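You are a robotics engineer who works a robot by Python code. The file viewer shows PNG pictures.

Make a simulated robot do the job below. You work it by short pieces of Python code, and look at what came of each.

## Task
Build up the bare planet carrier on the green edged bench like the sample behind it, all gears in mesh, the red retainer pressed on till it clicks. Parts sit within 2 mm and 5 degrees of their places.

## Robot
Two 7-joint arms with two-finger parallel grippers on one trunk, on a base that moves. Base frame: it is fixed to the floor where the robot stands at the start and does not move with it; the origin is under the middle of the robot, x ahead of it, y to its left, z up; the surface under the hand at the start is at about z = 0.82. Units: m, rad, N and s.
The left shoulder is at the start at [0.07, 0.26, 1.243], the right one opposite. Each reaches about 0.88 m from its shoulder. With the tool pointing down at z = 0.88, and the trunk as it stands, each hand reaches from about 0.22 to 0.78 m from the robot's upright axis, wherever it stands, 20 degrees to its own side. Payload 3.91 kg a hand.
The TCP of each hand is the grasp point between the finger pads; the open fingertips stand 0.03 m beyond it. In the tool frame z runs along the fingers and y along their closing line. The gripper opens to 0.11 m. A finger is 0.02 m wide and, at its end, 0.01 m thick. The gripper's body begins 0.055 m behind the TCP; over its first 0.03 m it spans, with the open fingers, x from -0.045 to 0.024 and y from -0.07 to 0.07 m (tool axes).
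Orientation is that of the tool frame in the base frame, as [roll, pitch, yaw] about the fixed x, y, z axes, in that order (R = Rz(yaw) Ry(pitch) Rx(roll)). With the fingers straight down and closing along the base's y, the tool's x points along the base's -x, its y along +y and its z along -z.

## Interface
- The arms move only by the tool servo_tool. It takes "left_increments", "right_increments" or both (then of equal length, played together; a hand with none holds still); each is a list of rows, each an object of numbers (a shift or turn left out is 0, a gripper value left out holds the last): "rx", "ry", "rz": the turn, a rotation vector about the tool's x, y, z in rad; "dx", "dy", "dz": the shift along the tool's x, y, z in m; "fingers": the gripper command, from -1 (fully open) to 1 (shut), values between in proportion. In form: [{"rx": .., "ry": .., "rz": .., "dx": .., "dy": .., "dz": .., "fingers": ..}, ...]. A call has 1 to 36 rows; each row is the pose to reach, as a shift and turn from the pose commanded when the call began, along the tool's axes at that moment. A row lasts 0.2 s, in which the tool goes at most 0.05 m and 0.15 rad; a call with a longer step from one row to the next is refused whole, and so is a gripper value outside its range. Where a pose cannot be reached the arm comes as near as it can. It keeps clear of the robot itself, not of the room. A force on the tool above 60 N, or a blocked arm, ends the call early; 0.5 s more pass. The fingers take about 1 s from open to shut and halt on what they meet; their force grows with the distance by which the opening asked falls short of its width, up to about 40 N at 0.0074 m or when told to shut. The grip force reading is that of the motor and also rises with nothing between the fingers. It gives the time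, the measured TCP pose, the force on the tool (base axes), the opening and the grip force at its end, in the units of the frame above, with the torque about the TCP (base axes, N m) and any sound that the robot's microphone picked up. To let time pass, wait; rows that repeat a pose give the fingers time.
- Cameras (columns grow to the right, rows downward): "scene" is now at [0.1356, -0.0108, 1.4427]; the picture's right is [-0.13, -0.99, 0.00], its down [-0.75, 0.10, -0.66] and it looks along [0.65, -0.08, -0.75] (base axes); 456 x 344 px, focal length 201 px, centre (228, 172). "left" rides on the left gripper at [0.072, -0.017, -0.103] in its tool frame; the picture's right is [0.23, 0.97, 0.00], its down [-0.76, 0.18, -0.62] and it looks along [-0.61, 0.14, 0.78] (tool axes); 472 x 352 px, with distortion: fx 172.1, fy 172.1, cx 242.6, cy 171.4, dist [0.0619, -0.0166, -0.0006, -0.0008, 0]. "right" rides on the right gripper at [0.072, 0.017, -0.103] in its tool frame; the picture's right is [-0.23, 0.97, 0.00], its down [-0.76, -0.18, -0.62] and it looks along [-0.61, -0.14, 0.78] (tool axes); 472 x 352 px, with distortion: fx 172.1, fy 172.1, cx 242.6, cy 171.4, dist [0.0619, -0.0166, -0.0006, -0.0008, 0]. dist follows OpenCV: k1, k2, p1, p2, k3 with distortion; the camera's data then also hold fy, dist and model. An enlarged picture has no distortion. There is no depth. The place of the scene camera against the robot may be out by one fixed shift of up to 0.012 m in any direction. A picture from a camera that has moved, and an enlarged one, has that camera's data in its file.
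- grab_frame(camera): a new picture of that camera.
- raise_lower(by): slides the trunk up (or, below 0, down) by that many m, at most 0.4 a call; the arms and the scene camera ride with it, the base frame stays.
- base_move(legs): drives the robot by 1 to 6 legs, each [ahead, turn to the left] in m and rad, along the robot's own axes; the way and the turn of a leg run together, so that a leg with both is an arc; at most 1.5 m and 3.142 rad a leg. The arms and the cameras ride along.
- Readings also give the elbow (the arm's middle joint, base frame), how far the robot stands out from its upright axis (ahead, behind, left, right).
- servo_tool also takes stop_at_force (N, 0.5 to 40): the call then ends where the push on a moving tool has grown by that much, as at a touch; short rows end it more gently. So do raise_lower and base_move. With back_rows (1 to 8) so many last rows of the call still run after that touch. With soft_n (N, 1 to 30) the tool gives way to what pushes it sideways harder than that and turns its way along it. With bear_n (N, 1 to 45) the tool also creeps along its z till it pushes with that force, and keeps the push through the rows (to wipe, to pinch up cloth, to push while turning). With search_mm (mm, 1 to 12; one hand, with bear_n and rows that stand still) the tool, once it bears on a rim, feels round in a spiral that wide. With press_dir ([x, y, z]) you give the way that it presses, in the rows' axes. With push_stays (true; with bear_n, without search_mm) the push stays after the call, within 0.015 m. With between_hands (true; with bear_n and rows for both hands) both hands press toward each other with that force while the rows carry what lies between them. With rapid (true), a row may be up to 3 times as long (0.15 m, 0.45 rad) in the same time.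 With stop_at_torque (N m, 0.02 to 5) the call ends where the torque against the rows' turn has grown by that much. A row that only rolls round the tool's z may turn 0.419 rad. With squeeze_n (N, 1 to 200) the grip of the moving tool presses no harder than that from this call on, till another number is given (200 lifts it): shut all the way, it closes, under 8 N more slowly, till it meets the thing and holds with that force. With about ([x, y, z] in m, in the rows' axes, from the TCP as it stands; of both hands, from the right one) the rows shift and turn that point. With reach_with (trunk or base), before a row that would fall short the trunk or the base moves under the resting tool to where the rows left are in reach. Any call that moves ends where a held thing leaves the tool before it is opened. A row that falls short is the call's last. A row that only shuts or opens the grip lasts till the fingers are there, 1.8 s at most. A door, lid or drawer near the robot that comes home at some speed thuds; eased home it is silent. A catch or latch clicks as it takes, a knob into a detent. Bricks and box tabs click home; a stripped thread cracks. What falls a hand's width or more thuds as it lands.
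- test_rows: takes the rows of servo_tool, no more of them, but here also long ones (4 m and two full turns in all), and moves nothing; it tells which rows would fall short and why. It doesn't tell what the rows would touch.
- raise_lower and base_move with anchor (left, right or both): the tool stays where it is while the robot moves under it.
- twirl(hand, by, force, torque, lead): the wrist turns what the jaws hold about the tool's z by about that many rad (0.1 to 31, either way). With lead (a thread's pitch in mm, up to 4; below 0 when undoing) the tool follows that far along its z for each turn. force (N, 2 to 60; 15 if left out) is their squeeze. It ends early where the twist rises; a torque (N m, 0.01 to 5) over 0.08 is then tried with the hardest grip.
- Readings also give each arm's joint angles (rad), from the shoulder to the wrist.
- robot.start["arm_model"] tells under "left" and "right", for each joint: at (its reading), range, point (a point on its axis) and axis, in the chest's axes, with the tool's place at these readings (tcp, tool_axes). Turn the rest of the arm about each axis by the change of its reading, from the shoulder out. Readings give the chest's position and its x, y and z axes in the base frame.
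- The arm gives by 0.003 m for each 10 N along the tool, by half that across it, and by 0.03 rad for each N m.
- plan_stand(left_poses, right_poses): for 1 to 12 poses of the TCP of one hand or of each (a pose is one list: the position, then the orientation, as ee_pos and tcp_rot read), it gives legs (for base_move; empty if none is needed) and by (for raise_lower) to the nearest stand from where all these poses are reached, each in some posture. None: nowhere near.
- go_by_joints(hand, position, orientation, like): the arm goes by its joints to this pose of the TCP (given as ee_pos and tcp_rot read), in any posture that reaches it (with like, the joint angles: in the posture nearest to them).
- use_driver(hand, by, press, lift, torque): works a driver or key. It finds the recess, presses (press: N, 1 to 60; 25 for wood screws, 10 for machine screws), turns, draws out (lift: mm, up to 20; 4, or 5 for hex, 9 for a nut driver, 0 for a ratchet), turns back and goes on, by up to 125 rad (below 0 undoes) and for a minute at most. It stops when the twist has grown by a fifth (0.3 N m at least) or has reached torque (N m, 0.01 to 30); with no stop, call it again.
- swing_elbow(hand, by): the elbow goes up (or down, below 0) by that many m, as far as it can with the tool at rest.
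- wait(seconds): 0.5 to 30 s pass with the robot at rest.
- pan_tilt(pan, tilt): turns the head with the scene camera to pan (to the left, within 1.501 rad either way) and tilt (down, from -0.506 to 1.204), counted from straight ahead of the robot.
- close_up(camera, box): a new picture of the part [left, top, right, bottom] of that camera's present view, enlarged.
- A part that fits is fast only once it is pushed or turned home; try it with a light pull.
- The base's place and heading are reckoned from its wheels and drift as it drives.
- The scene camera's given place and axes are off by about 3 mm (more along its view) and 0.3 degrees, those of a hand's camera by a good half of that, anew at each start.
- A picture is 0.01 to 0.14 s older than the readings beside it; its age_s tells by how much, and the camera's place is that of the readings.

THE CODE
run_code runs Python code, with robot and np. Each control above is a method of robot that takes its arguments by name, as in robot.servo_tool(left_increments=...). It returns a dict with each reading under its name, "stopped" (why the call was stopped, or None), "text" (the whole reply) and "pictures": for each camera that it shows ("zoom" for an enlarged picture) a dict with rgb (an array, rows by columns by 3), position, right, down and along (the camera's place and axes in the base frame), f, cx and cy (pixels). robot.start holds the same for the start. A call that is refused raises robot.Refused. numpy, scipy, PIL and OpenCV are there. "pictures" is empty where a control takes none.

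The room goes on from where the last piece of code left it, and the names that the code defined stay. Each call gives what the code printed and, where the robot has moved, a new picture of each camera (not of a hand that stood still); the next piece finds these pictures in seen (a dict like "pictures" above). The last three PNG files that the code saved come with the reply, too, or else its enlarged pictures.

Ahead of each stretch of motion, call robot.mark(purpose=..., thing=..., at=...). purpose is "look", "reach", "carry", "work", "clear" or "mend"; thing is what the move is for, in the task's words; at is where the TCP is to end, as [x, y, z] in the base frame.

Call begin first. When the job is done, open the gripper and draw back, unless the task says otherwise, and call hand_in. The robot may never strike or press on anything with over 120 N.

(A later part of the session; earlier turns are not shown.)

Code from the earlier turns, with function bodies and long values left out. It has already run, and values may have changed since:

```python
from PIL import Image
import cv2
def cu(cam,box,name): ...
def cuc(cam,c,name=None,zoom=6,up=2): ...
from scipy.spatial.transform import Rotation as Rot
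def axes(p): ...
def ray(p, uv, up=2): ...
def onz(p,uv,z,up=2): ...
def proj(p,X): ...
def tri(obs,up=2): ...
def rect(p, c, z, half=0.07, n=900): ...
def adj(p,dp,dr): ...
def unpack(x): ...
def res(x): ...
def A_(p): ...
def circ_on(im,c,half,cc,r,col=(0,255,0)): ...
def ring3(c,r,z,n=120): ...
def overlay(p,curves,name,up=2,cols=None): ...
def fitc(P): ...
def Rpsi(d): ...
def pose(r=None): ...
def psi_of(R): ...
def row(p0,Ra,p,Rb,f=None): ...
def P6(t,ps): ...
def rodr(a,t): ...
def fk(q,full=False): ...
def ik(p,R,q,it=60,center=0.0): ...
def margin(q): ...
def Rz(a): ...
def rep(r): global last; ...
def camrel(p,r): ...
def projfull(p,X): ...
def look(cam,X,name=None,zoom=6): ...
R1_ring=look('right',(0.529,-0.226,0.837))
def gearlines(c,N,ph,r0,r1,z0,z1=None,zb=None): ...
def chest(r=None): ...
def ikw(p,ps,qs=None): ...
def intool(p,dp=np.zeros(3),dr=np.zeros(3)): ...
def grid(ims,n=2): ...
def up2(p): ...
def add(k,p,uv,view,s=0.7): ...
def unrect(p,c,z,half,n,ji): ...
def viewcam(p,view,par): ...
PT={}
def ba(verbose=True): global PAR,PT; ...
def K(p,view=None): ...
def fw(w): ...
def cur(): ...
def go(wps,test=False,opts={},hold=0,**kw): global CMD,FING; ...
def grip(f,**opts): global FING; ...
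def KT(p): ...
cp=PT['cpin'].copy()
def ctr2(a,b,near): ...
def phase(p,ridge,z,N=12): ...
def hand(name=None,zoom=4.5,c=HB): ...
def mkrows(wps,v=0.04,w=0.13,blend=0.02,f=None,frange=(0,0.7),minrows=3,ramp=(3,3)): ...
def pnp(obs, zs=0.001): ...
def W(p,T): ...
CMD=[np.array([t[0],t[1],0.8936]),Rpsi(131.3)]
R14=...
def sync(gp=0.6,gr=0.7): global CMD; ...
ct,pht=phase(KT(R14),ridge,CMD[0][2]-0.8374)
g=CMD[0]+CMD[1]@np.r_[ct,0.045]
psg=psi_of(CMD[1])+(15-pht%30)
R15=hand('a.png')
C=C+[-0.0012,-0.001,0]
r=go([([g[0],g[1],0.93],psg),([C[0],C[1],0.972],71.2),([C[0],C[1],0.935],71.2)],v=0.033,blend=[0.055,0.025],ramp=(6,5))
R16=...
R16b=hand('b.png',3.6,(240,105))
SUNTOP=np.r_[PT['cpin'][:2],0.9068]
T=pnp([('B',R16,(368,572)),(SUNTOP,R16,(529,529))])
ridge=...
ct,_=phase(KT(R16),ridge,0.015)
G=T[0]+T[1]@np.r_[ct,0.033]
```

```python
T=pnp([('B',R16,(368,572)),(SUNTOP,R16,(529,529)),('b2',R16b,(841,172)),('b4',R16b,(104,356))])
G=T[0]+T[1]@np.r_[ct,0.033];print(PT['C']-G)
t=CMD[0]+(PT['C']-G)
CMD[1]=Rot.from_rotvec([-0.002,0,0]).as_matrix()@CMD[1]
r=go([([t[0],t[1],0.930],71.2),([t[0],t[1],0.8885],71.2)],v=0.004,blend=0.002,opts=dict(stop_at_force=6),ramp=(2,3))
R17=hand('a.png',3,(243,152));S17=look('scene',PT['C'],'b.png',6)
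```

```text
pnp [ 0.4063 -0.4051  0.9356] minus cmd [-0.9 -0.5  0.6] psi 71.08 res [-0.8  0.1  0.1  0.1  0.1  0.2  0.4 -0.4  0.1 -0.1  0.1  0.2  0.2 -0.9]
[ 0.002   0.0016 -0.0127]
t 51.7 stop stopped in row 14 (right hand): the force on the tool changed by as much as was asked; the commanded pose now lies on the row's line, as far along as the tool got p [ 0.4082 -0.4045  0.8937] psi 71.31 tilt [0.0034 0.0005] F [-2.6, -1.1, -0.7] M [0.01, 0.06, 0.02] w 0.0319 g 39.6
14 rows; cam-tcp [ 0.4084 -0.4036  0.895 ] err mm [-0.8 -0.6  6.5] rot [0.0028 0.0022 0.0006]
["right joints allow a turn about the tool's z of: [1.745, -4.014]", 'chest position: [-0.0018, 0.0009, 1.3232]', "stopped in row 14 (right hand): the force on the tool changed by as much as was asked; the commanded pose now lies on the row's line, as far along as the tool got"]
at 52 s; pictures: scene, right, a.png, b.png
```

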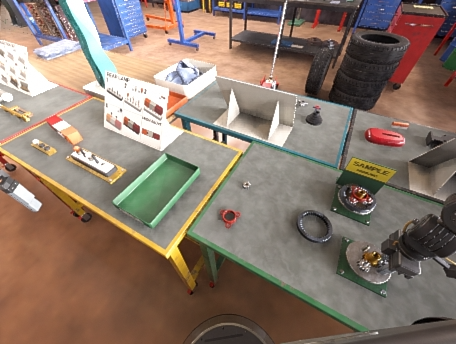

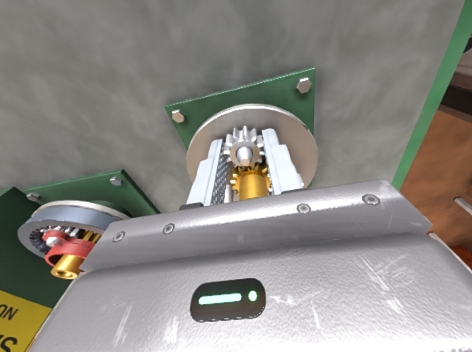

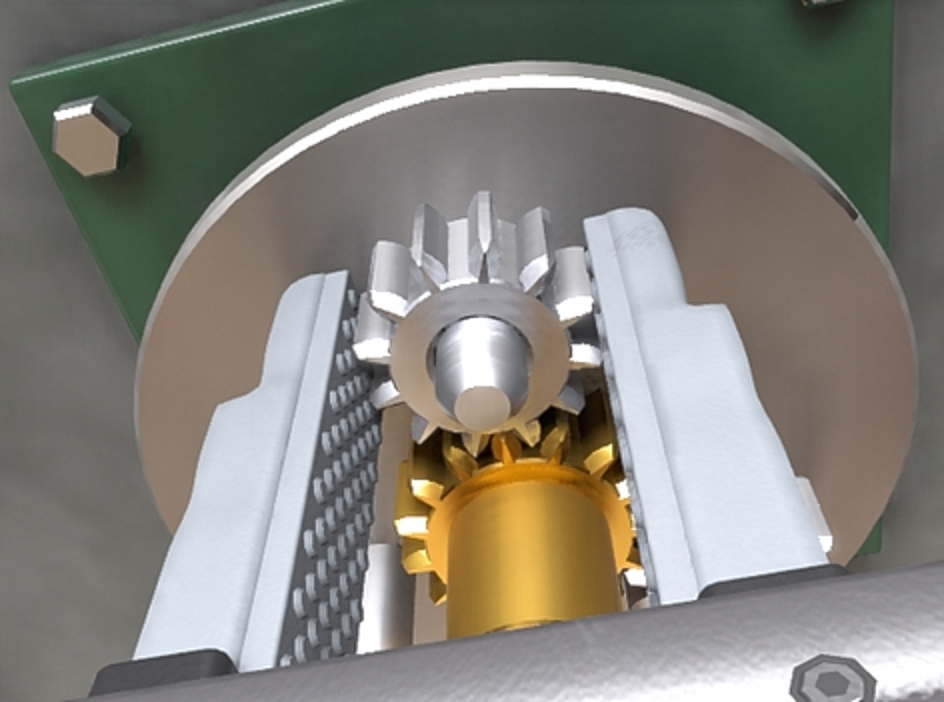

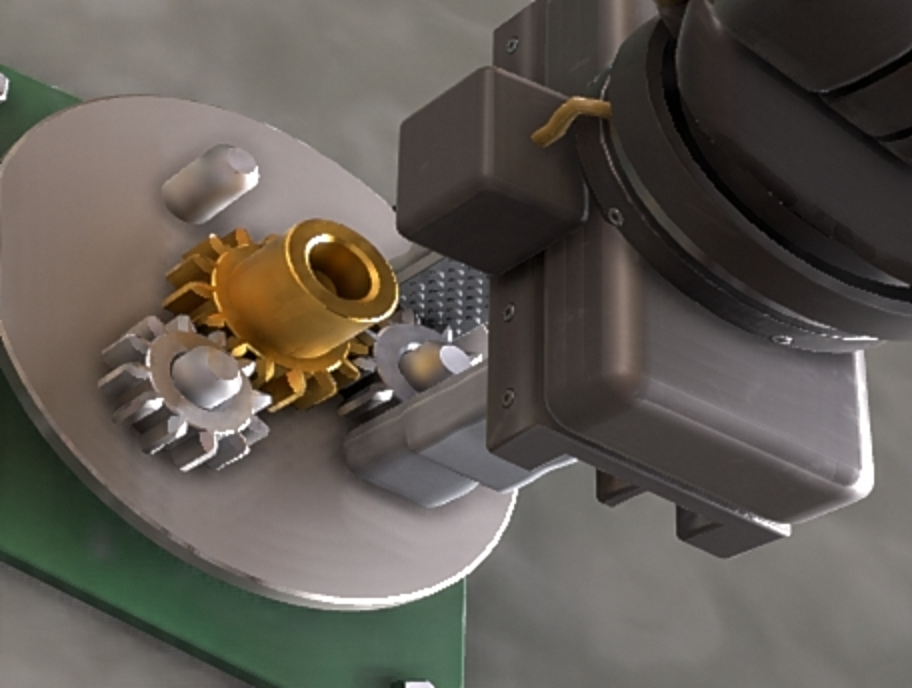

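```python
CMD=[np.array([t[0],t[1],0.8942]),Rot.from_rotvec([0.002,0,0]).as_matrix()@Rpsi(71.2)]
p3=PT['p3']-[0.001,0,0];ps3=53.3
robot.mark(purpose='clear',thing='second planet gear',at=[t[0],t[1],0.96])
grip(fw(0.044))
robot.mark(purpose='reach',thing='third planet gear',at=[p3[0],p3[1],0.852])
r=go([([t[0],t[1],0.968],71.2),([p3[0]-0.01,p3[1]-0.015,0.935],ps3),([p3[0],p3[1],0.885],ps3)],f=fw(0.049),frange=(0.4,0.41),blend=[0.025,0.04],v=0.045,ramp=(3,4))
if r:R18=look('right',p3,'a.png',6);S18=look('scene',cp-[0,0,0.015],'b.png',6)
```

```text
t 52.4 stop None p [ 0.4098 -0.4033  0.8932] psi 71.31 tilt [0.0034 0.0005] F [0.3, -0.4, -0.3] M [-0.01, 0.01, -0.02] w 0.0447 g 0.1
t 56.2 stop None p [0.6712 0.0404 0.8828] psi 53.66 tilt [ 0.0007 -0.0025] F [0.5, -1.5, -0.1] M [-0.01, 0.01, -0.01] w 0.0492 g 0.1
17 rows; cam-tcp [0.6721 0.0399 0.884 ] err mm [ 0.9 -1.1 -1. ] rot [-0.0004 -0.0006  0.007 ]
["right joints allow a turn about the tool's z of: [1.745, -5.061]", 'chest position: [0.0, 0.0004, 1.3233]']
at 56 s; pictures: scene, right, a.png, b.png
```

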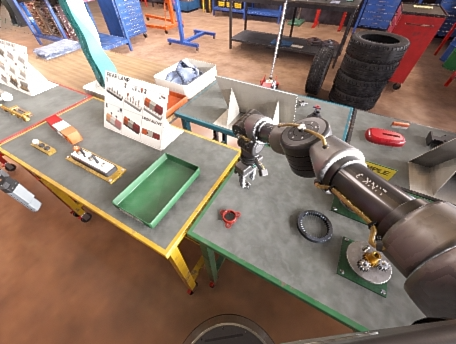

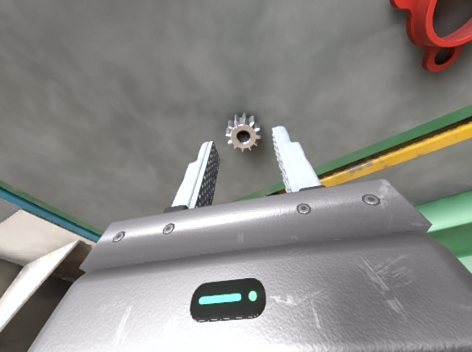

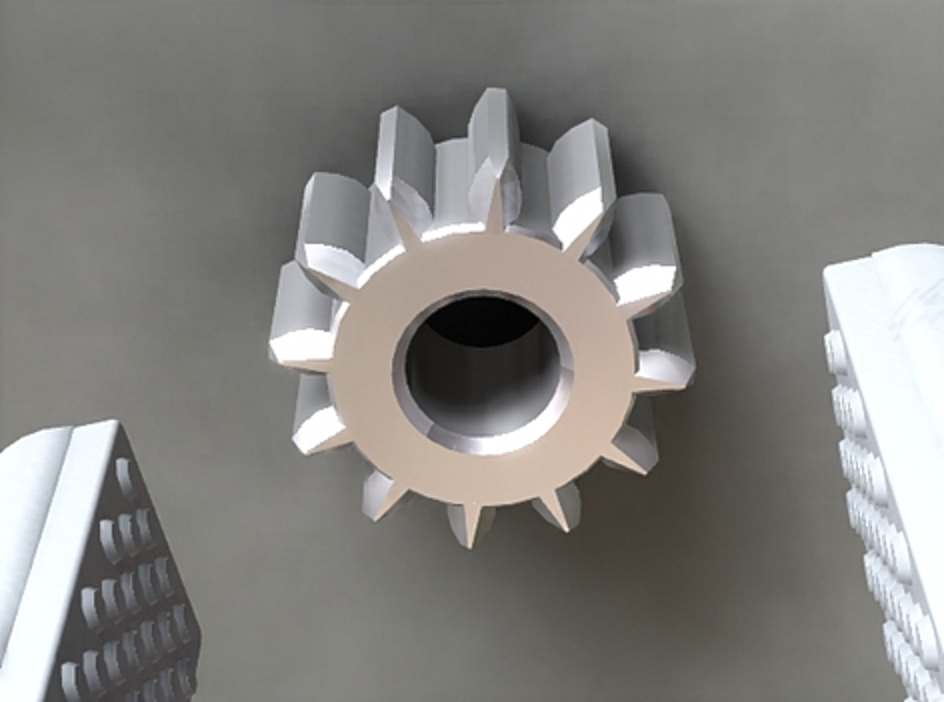

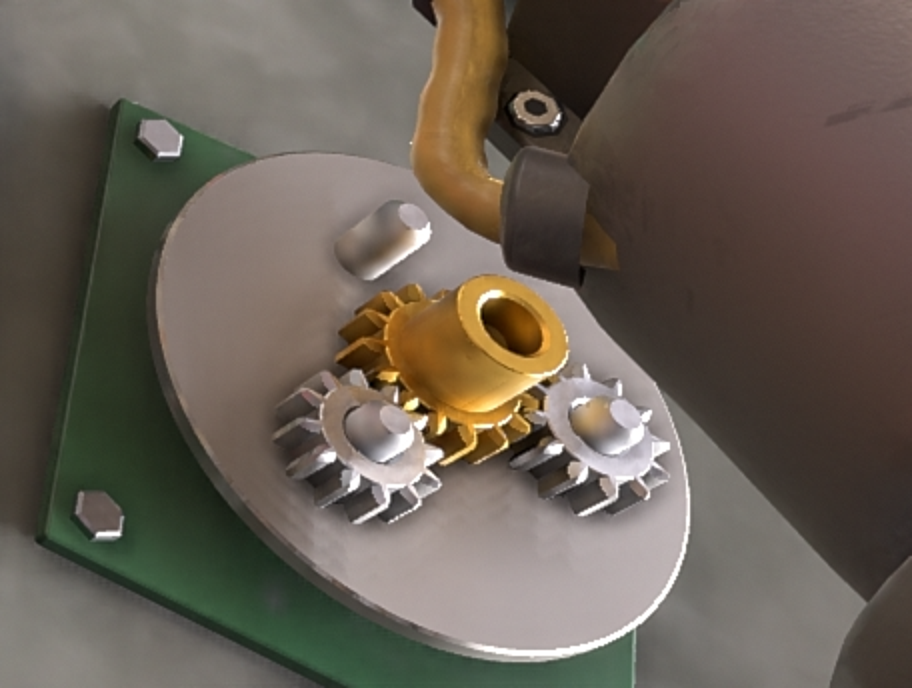

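```python
sync(0.6,0.3);print(CMD[0])
ridge=[(494,231),(571,254),(622,310),(635,383),(606,449),(547,495),(474,504),(403,486),(351,434),(333,365),(356,295),(414,246)]
ct,pht=phase(KT(R18),ridge,CMD[0][2]-0.8374)
g=CMD[0]+CMD[1]@np.r_[ct,0.045];g[2]=0.8525;psg=psi_of(CMD[1])+(15-pht%30)
r=go([([g[0],g[1],0.873],psg),(g,psg)],v=0.013,blend=0.006)
if r:
    r=rep(robot.servo_tool(right_increments=[{'fingers':1.0},{'fingers':1.0}]));FING=1.0
    R19=hand('a.png')
```

```text
[0.6715 0.0405 0.884 ]
c [-0.0013 -0.0009] r 0.0120 sd 0.00007 phase -13.26 [-0.4 -0.7 -1.  -0.   0.4  0.9  0.3 -0.3  0.1  0.3  0.6 -0.2]
t 57.5 stop None p [0.6721 0.0397 0.8529] psi 51.71 tilt [0.0004 0.0005] F [-0.2, -0.1, -0.3] M [-0.03, -0.01, -0.01] w 0.0492 g 0.1
4 rows; cam-tcp [0.6727 0.0414 0.8539] err mm [-0.3  0.4  1.4] rot [0.0013 0.0013 0.0002]
["right joints allow a turn about the tool's z of: [1.396, -5.061]", 'chest position: [0.0002, -0.0001, 1.3233]']
t 58.5 stop None p [0.6719 0.04   0.8525] psi 51.49 tilt [-0.0004  0.0011] F [-0.4, -0.5, 0.8] M [0.02, -0.02, -0.04] w 0.0323 g 40.0
at 59 s; pictures: scene, right, a.png
```

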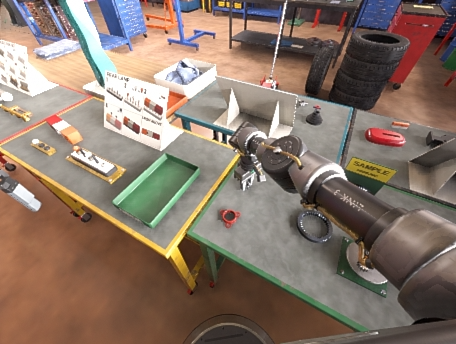

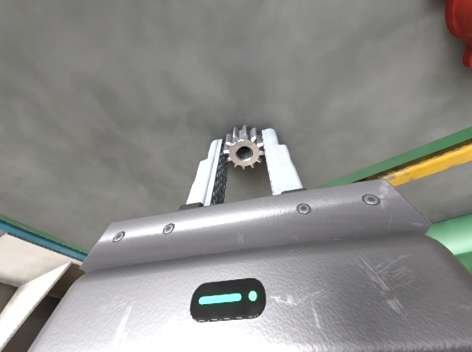

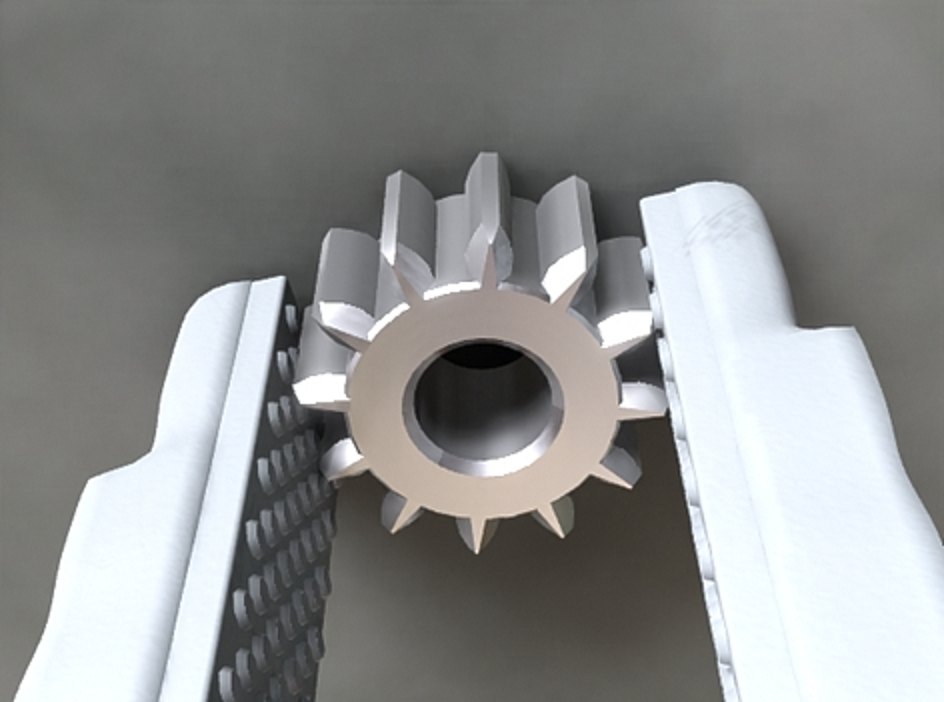

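```python
B=PT['B']+[0.0005,0,0]
robot.mark(purpose='carry',thing='third planet gear',at=[B[0],B[1],0.893])
r=go([([g[0],g[1],0.93],psg),([B[0],B[1],0.972],11.3),([B[0],B[1],0.935],11.3)],v=0.036,blend=[0.055,0.025],ramp=(6,5))
if r and not r['stopped']:
    R20=hand('a.png',3.6,(243,140));R20b=hand('b.png',3.4,(237,85))
    print([(proj(K(R20b),PT[k])+.5)*2-.5 for k in ('A','C','cpin')])
```

```text
t 63.1 stop None p [ 0.4516 -0.3635  0.9335] psi 11.38 tilt [-0.0023 -0.0015] F [0.5, -0.2, -1.3] M [-0.03, 0.0, 0.0] w 0.0323 g 40.2
21 rows; cam-tcp [ 0.4505 -0.3645  0.9348] err mm [-2.5  0.3 -0.2] rot [-0.001  -0.0026 -0.0005]
["right joints allow a turn about the tool's z of: [0.524, -5.236]", 'chest position: [0.0017, -0.0001, 1.3226]']
[array([679.5075, 231.4429]), array([168.1496, 365.5738]), array([453.684 , 468.9177])]
at 63 s; pictures: scene, right, a.png, b.png
```

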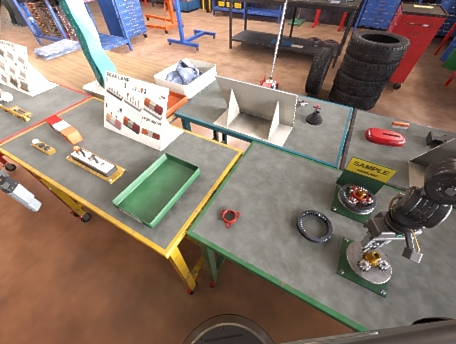

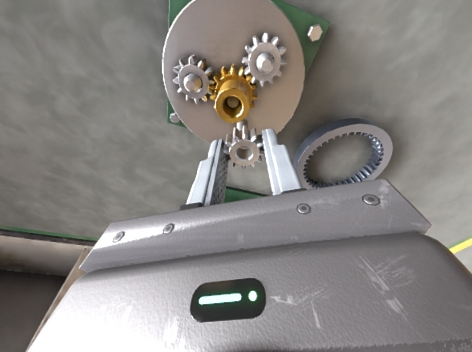

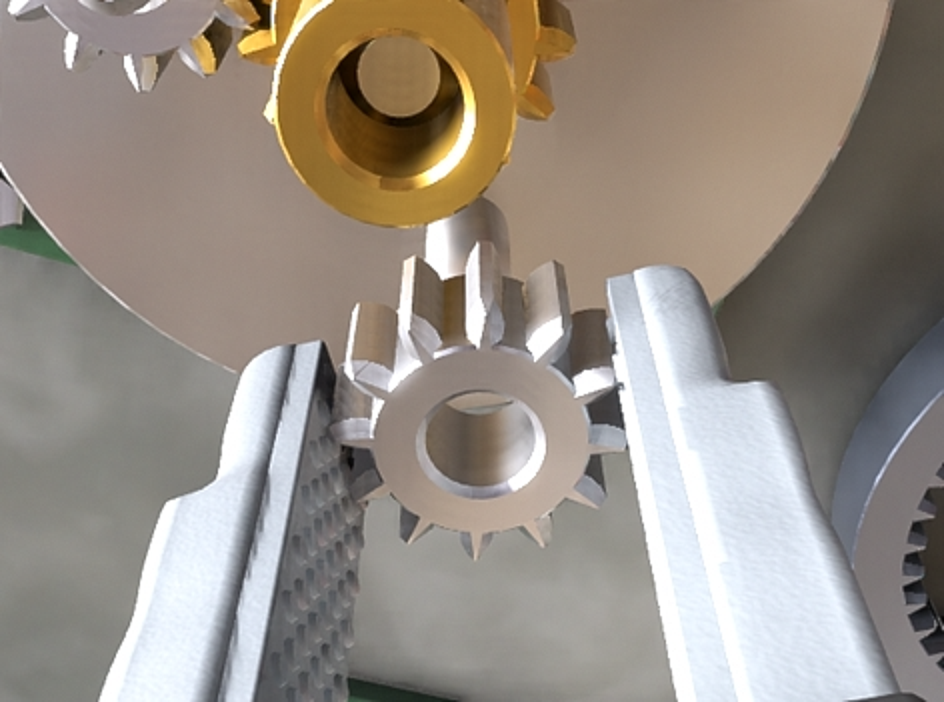

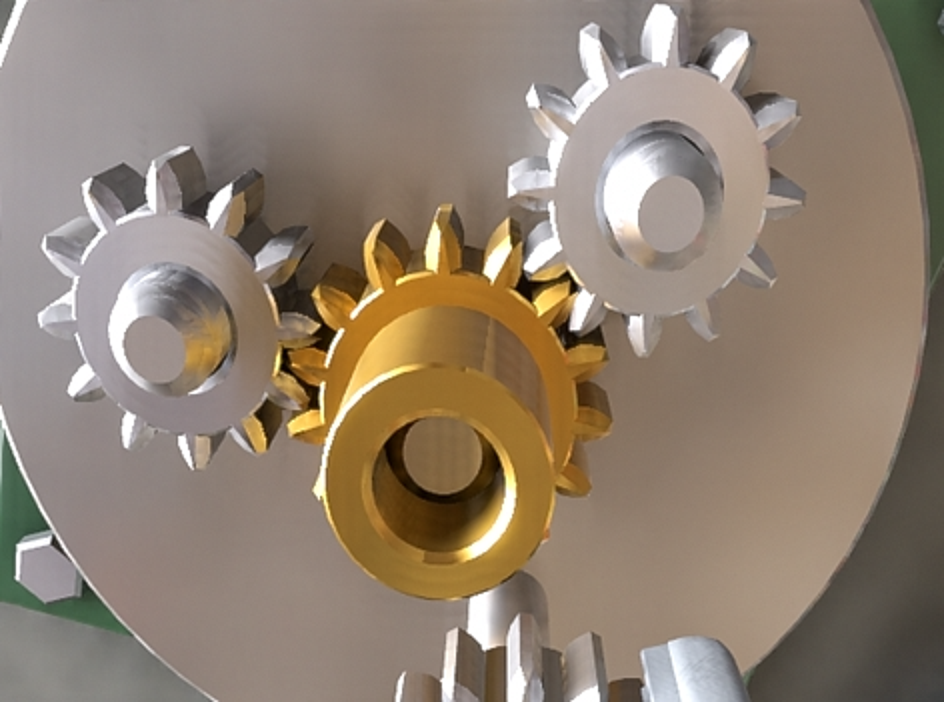

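```python
T=pnp([('A',R20b,(671,214)),('C',R20b,(155,350)),('cpin',R20b,(442,453))])
ridge=[(485,346),(540,361),(579,398),(589,447),(572,493),(529,523),(476,531),(425,520),(388,486),(373,441),(386,394),(429,359)]
ct,_=phase(KT(R20),ridge,0.0152)
sr=[(444,273),(501,285),(547,319),(573,370),(576,427),(391,285),(347,321),(324,376)]
cs,phs=phase(W(R20b,T),sr,0.8785,15)
G=T[0]+T[1]@np.r_[ct,0.033];print(PT['B']-G)
overlay(W(R20,T),[ring3(PT['B'],0.0057,0.8605),ring3(PT['B'],0.0034,0.89),ring3(G,0.006,G[2])],'a.png')
R20_ring=look('right',(0.529,-0.228,0.837),'b.png',4);T20=T
```

```text
pnp [ 0.4523 -0.3633  0.9346] minus cmd [-0.7  1.5 -0.4] psi 11.33 res [-0.4 -0.3 -0.1 -0.4  0.6  0.8  0.2  0.3  0.2 -0.   0.   0. ]
c [0.0004 0.    ] r 0.0120 sd 0.00010 phase 14.94 [-0.6 -1.5 -1.3 -0.2  0.4  0.7  0.9  0.3  0.5  0.4 -0.   0.3]
c [ 0.4197 -0.3712] r 0.0160 sd 0.00011 phase 10.93 [ 0.2 -0.4 -0.   0.6  0.4 -0.7 -0.5  0.5]
[ 0.0006 -0.0014 -0.0116]
at 63 s; pictures: a.png, b.png
```

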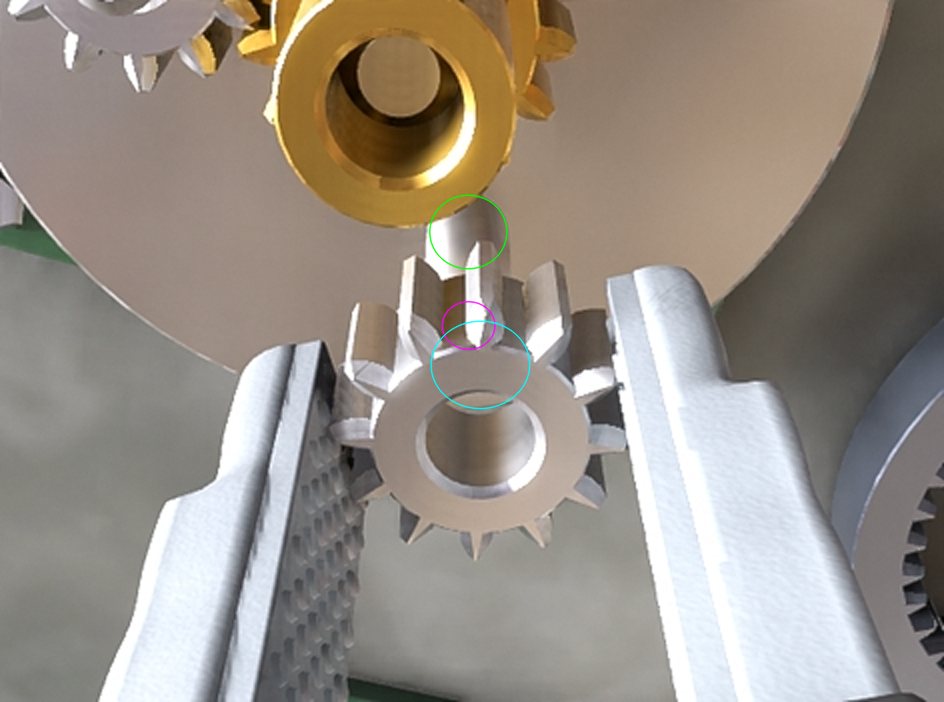

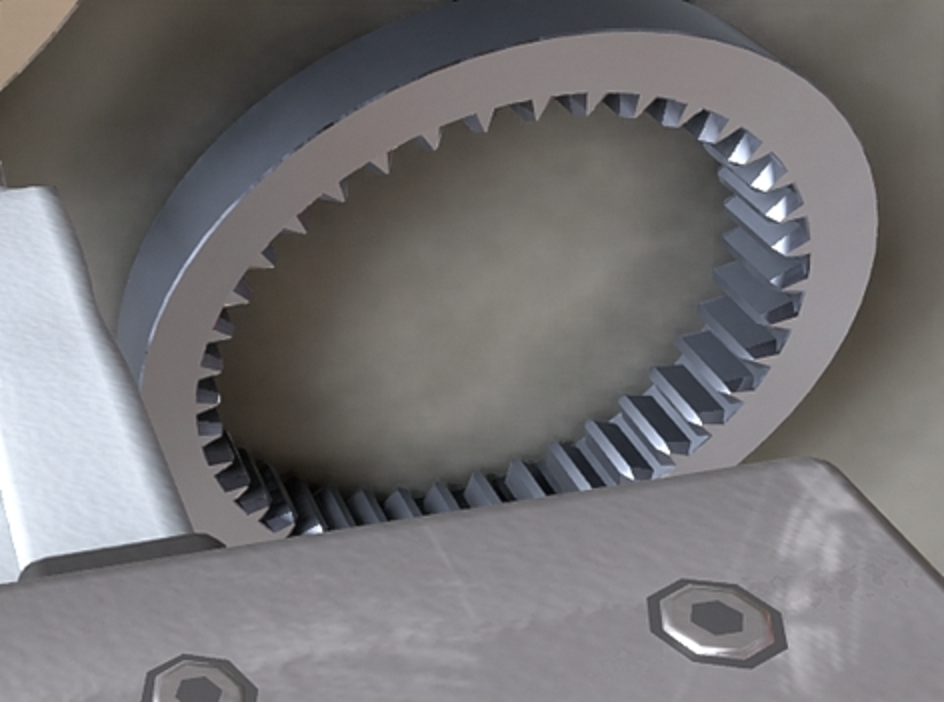

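```python
t=CMD[0]+(PT['B']-G)
r=go([([t[0],t[1],0.930],11.5),([t[0],t[1],0.8895],11.5)],v=0.004,blend=0.002,opts=dict(stop_at_force=6),ramp=(2,3))
R21=hand('a.png',2.4,(240,112))
q=W(R20_ring,T20)
rc,rr,sd=fitc([onz(q,u,0.8374) for u in [(141,380),(205,240),(330,126),(480,56),(630,31),(780,64),(877,220),(830,360),(760,447)]]);print(rc,rr,sd)
Image.fromarray(rect(q,rc,0.8374,0.066,900)).save('b.png')
Image.fromarray(rect(K(R1_ring,'R1'),rc,0.8374,0.066,900)).save('c.png')
```

```text
t 66.3 stop stopped in row 13 (right hand): the force on the tool changed by as much as was asked; the commanded pose now lies on the row's line, as far along as the tool got p [ 0.4516 -0.3657  0.8933] psi 11.38 tilt [-0.0023 -0.0015] F [0.2, -0.9, -0.2] M [0.01, 0.01, -0.02] w 0.0323 g 39.9
13 rows; cam-tcp [ 0.4499 -0.3664  0.8958] err mm [-3.6 -0.1  6.3] rot [-0.0021 -0.0006 -0.0012]
["right joints allow a turn about the tool's z of: [0.698, -5.236]", 'chest position: [0.0012, 0.0001, 1.3225]', "stopped in row 13 (right hand): the force on the tool changed by as much as was asked; the commanded pose now lies on the row's line, as far along as the tool got"]
[ 0.5301 -0.2278] 0.06180964515096249 0.00019798599746940552
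at 66 s; pictures: scene, right, a.png, b.png, c.png
```

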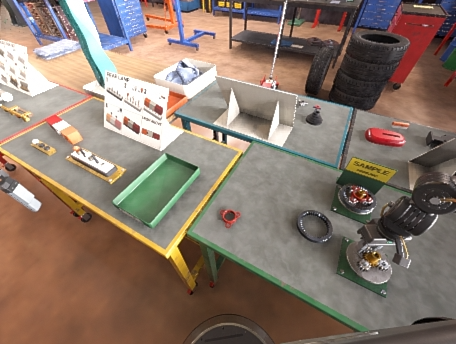

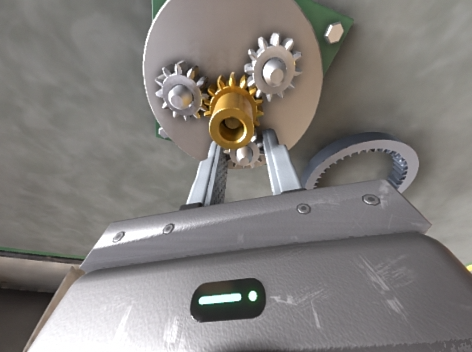

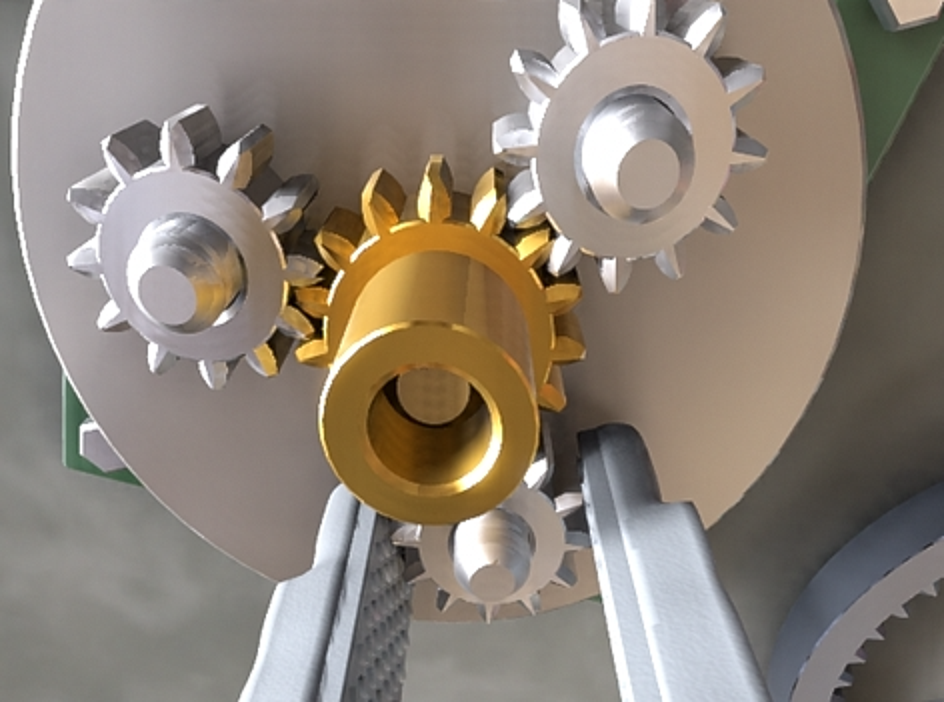

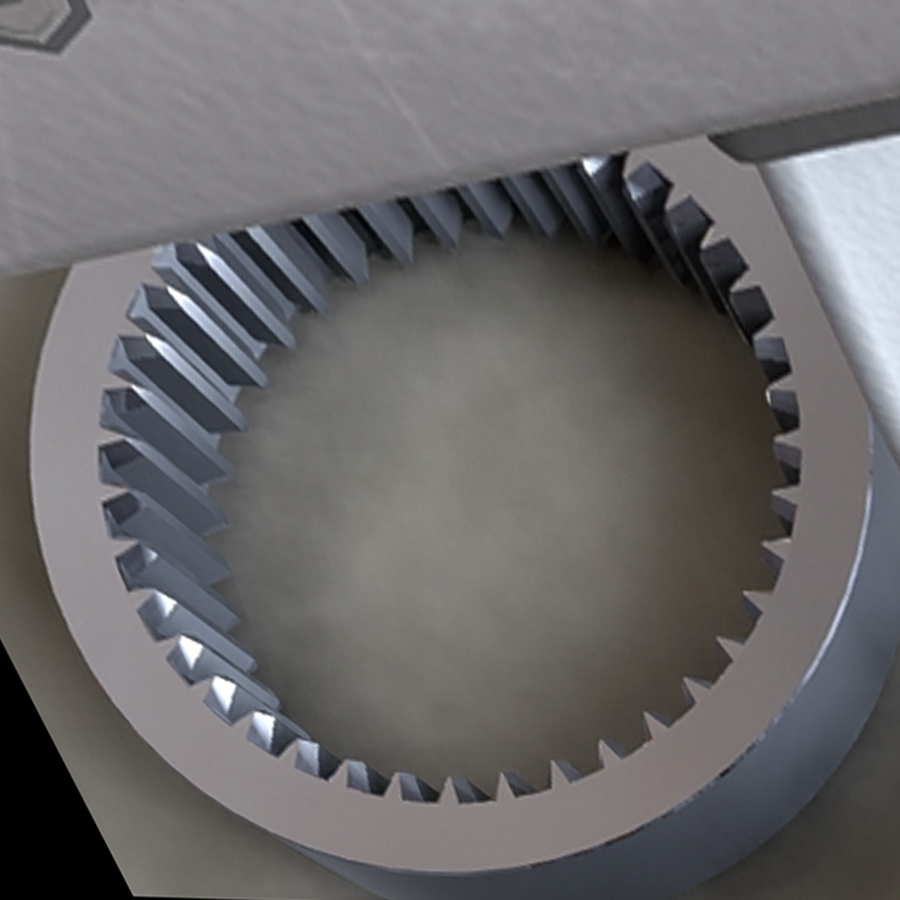

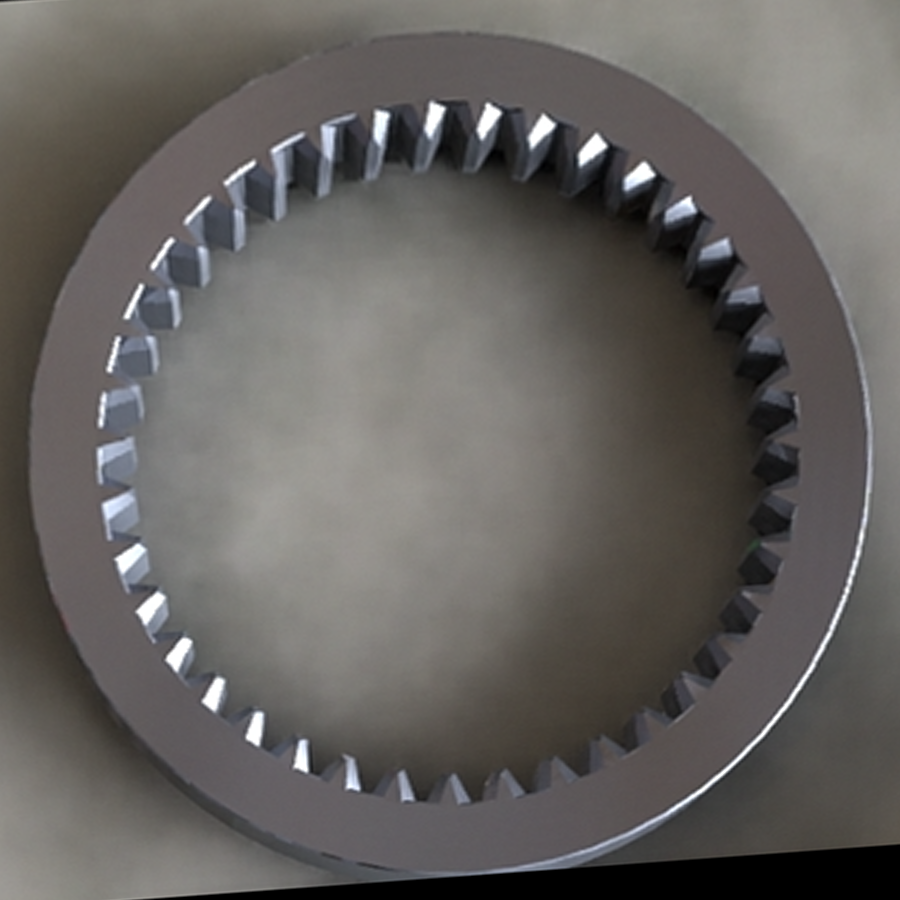

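```python
CMD=[np.array([t[0]-0.001,t[1],0.8942]),Rpsi(11.5)]
def ud(a): return np.array([np.cos(np.radians(a)),np.sin(np.radians(a)),0])
RC=np.r_[rc,0];gr=RC+0.05385*ud(309.15);psr=39.15
robot.mark(purpose='clear',thing='third planet gear',at=[t[0],t[1],0.95])
grip(fw(0.044))
robot.mark(purpose='reach',thing='ring gear',at=[gr[0],gr[1],0.8515])
r=go([([CMD[0][0],CMD[0][1],0.957],11.5),([gr[0]-0.008,gr[1]-0.006,0.93],psr),([gr[0],gr[1],0.882],psr)],f=fw(0.034),frange=(0.45,0.46),blend=[0.022,0.035],v=0.033,ramp=(3,4))
if r:R22=hand('a.png',2.7,(295,125));S22=look('scene',cp-[0,0,0.015],'b.png',6)
```

```text
t 66.8 stop None p [ 0.4532 -0.3667  0.8932] psi 11.38 tilt [-0.0023 -0.0015] F [-0.3, 0.3, -0.5] M [-0.03, 0.01, -0.01] w 0.0444 g 0.0
t 69.5 stop None p [ 0.5628 -0.2671  0.8802] psi 39.00 tilt [0.0015 0.0038] F [-0.2, -0.8, -0.3] M [0.0, -0.01, -0.01] w 0.0343 g 0.0
11 rows; cam-tcp [ 0.5634 -0.267   0.882 ] err mm [-0.7  2.5  0. ] rot [-0.0003  0.007  -0.0022]
["right joints allow a turn about the tool's z of: [1.222, -5.061]", 'chest position: [0.0001, -0.0003, 1.3222]']
at 70 s; pictures: scene, right, a.png, b.png
```

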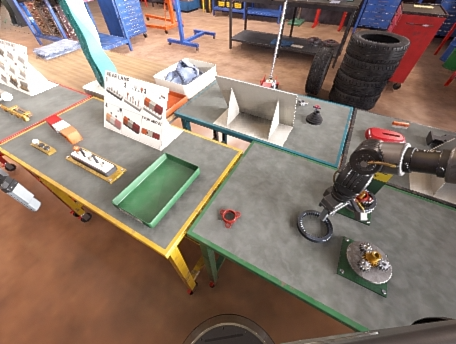

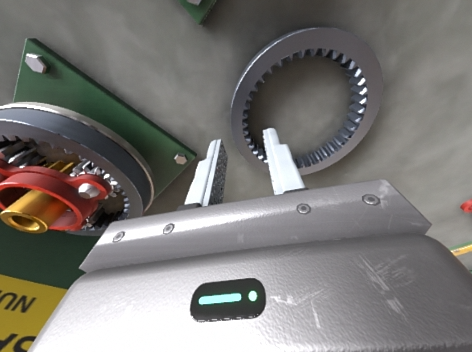

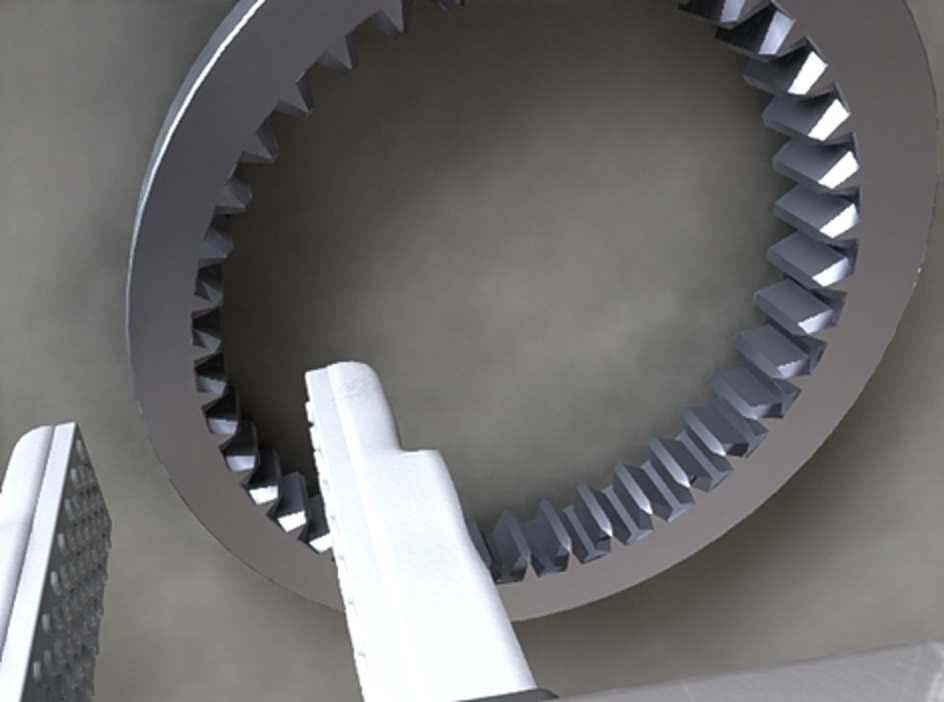

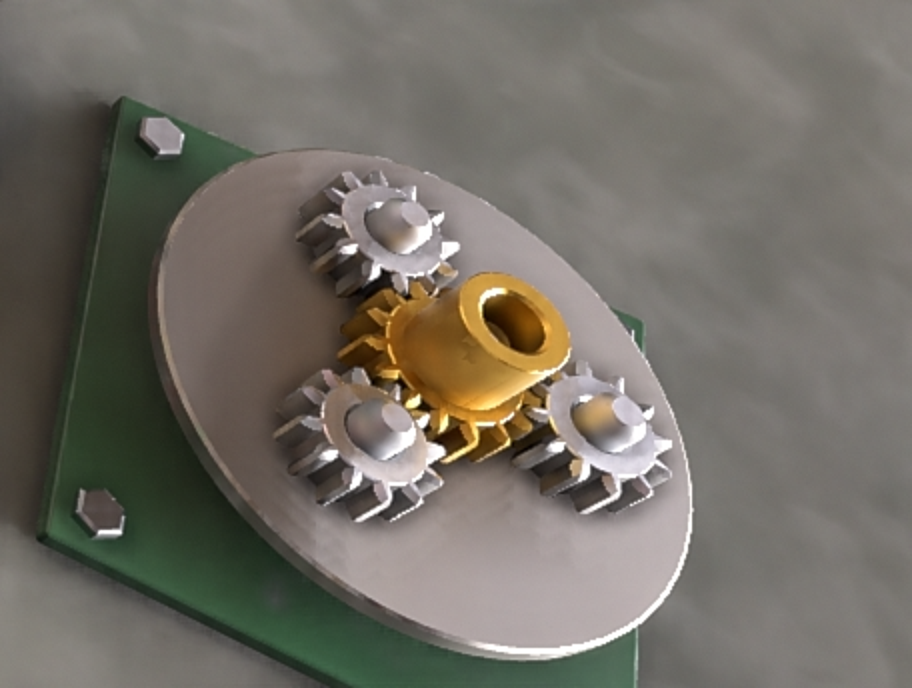

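```python
sync(0.5,0.0)
p_,R_=pose();Tm=(CMD[0].copy(),Rot.from_matrix([R_,cur()[1]]).mean().as_matrix())
q=W(R22,Tm)
E=[(129,320),(146,200),(200,80),(150,447),(220,545),(300,598),(600,600),(750,510),(850,405),(918,275),(939,130)]
rc2,rr,sd=fitc([onz(q,u,0.8374) for u in E]);print(rc2,rr,sd)
R22b=hand('b.png',2.2,(305,103))
im=rect(W(R22b,Tm),rc2,0.8374,0.066,900)
for k in range(39):
    a=np.radians(179.9+k*360/39)
    pts_=[(int((449.5-r_*np.sin(a)/0.132*900)*16),int((449.5-r_*np.cos(a)/0.132*900)*16)) for r_ in (0.051,0.057)]
    cv2.line(im,*pts_,(0,255,0),1,cv2.LINE_AA,4)
Image.fromarray(im).save('a.png')
```

```text
[ 0.5296 -0.2297] 0.06159489814966389 0.0003075980694752663
at 70 s; pictures: b.png, a.png
```

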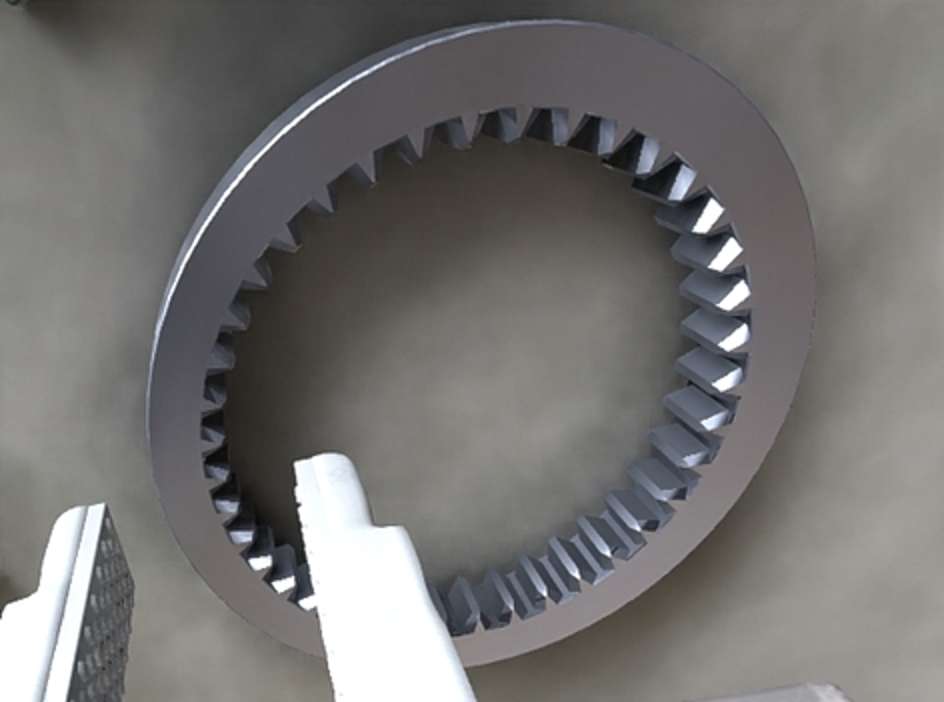

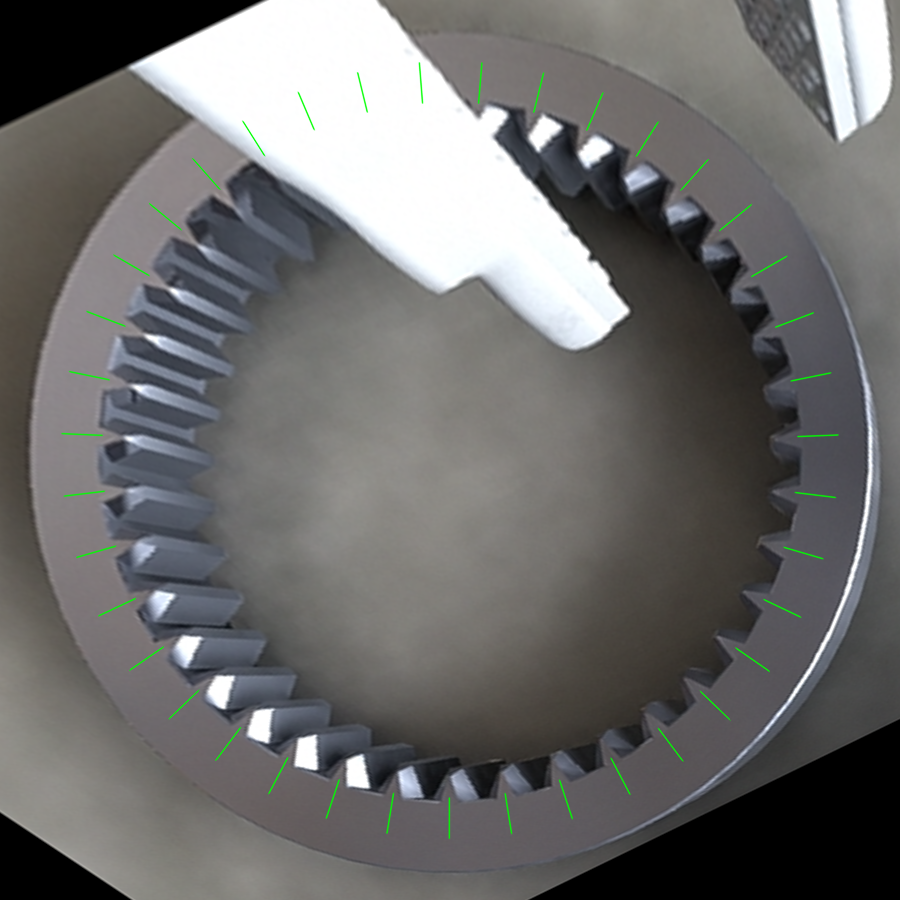

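```python
gr=np.r_[rc2,0]+0.05385*ud(309.15);gr[2]=0.8522
r=go([([gr[0],gr[1],0.872],psr),(gr,psr)],v=0.012,blend=0.005)
r=rep(robot.servo_tool(right_increments=[{'fingers':1.0},{'fingers':1.0}]));FING=1.0
RB=(315,115)
R23=hand('a.png',1.9,RB)
place=cp+0.05385*ud(306.85)
robot.mark(purpose='carry',thing='ring gear',at=[place[0],place[1],0.893])
r=go([(gr+[0,0,0.03],psr)],v=0.008)
R24=hand('b.png',1.9,RB);S24=look('scene',[0.53,-0.228,0.86],'c.png')
```

```text
t 70.7 stop None p [ 0.5626 -0.2716  0.8503] psi 38.94 tilt [-0.      0.0026] F [0.7, 0.2, -0.1] M [-0.01, -0.01, -0.02] w 0.0343 g 0.2
4 rows; cam-tcp [ 0.5647 -0.2719  0.8526] err mm [ 1.1 -0.5  0.4] rot [-0.0008  0.0048 -0.0038]
["right joints allow a turn about the tool's z of: [1.222, -4.887]", 'chest position: [0.0003, -0.0003, 1.3222]']
t 71.7 stop None p [ 0.5635 -0.272   0.8499] psi 38.94 tilt [0.0008 0.0032] F [-0.8, 1.2, 0.3] M [-0.02, -0.01, -0.02] w 0.0156 g 40.1
t 74.2 stop None p [ 0.5633 -0.2712  0.8809] psi 39.00 tilt [0.0008 0.0032] F [0.5, 0.2, -7.1] M [-0.27, -0.21, -0.02] w 0.0156 g 39.7
6 rows; cam-tcp [ 0.564  -0.2724  0.8817] err mm [ 0.3 -1.  -0.5] rot [-0.0005  0.0055 -0.004 ]
["right joints allow a turn about the tool's z of: [1.222, -5.061]", 'chest position: [0.0001, 0.0001, 1.3225]']
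at 74 s; pictures: scene, right, a.png, b.png, c.png
```

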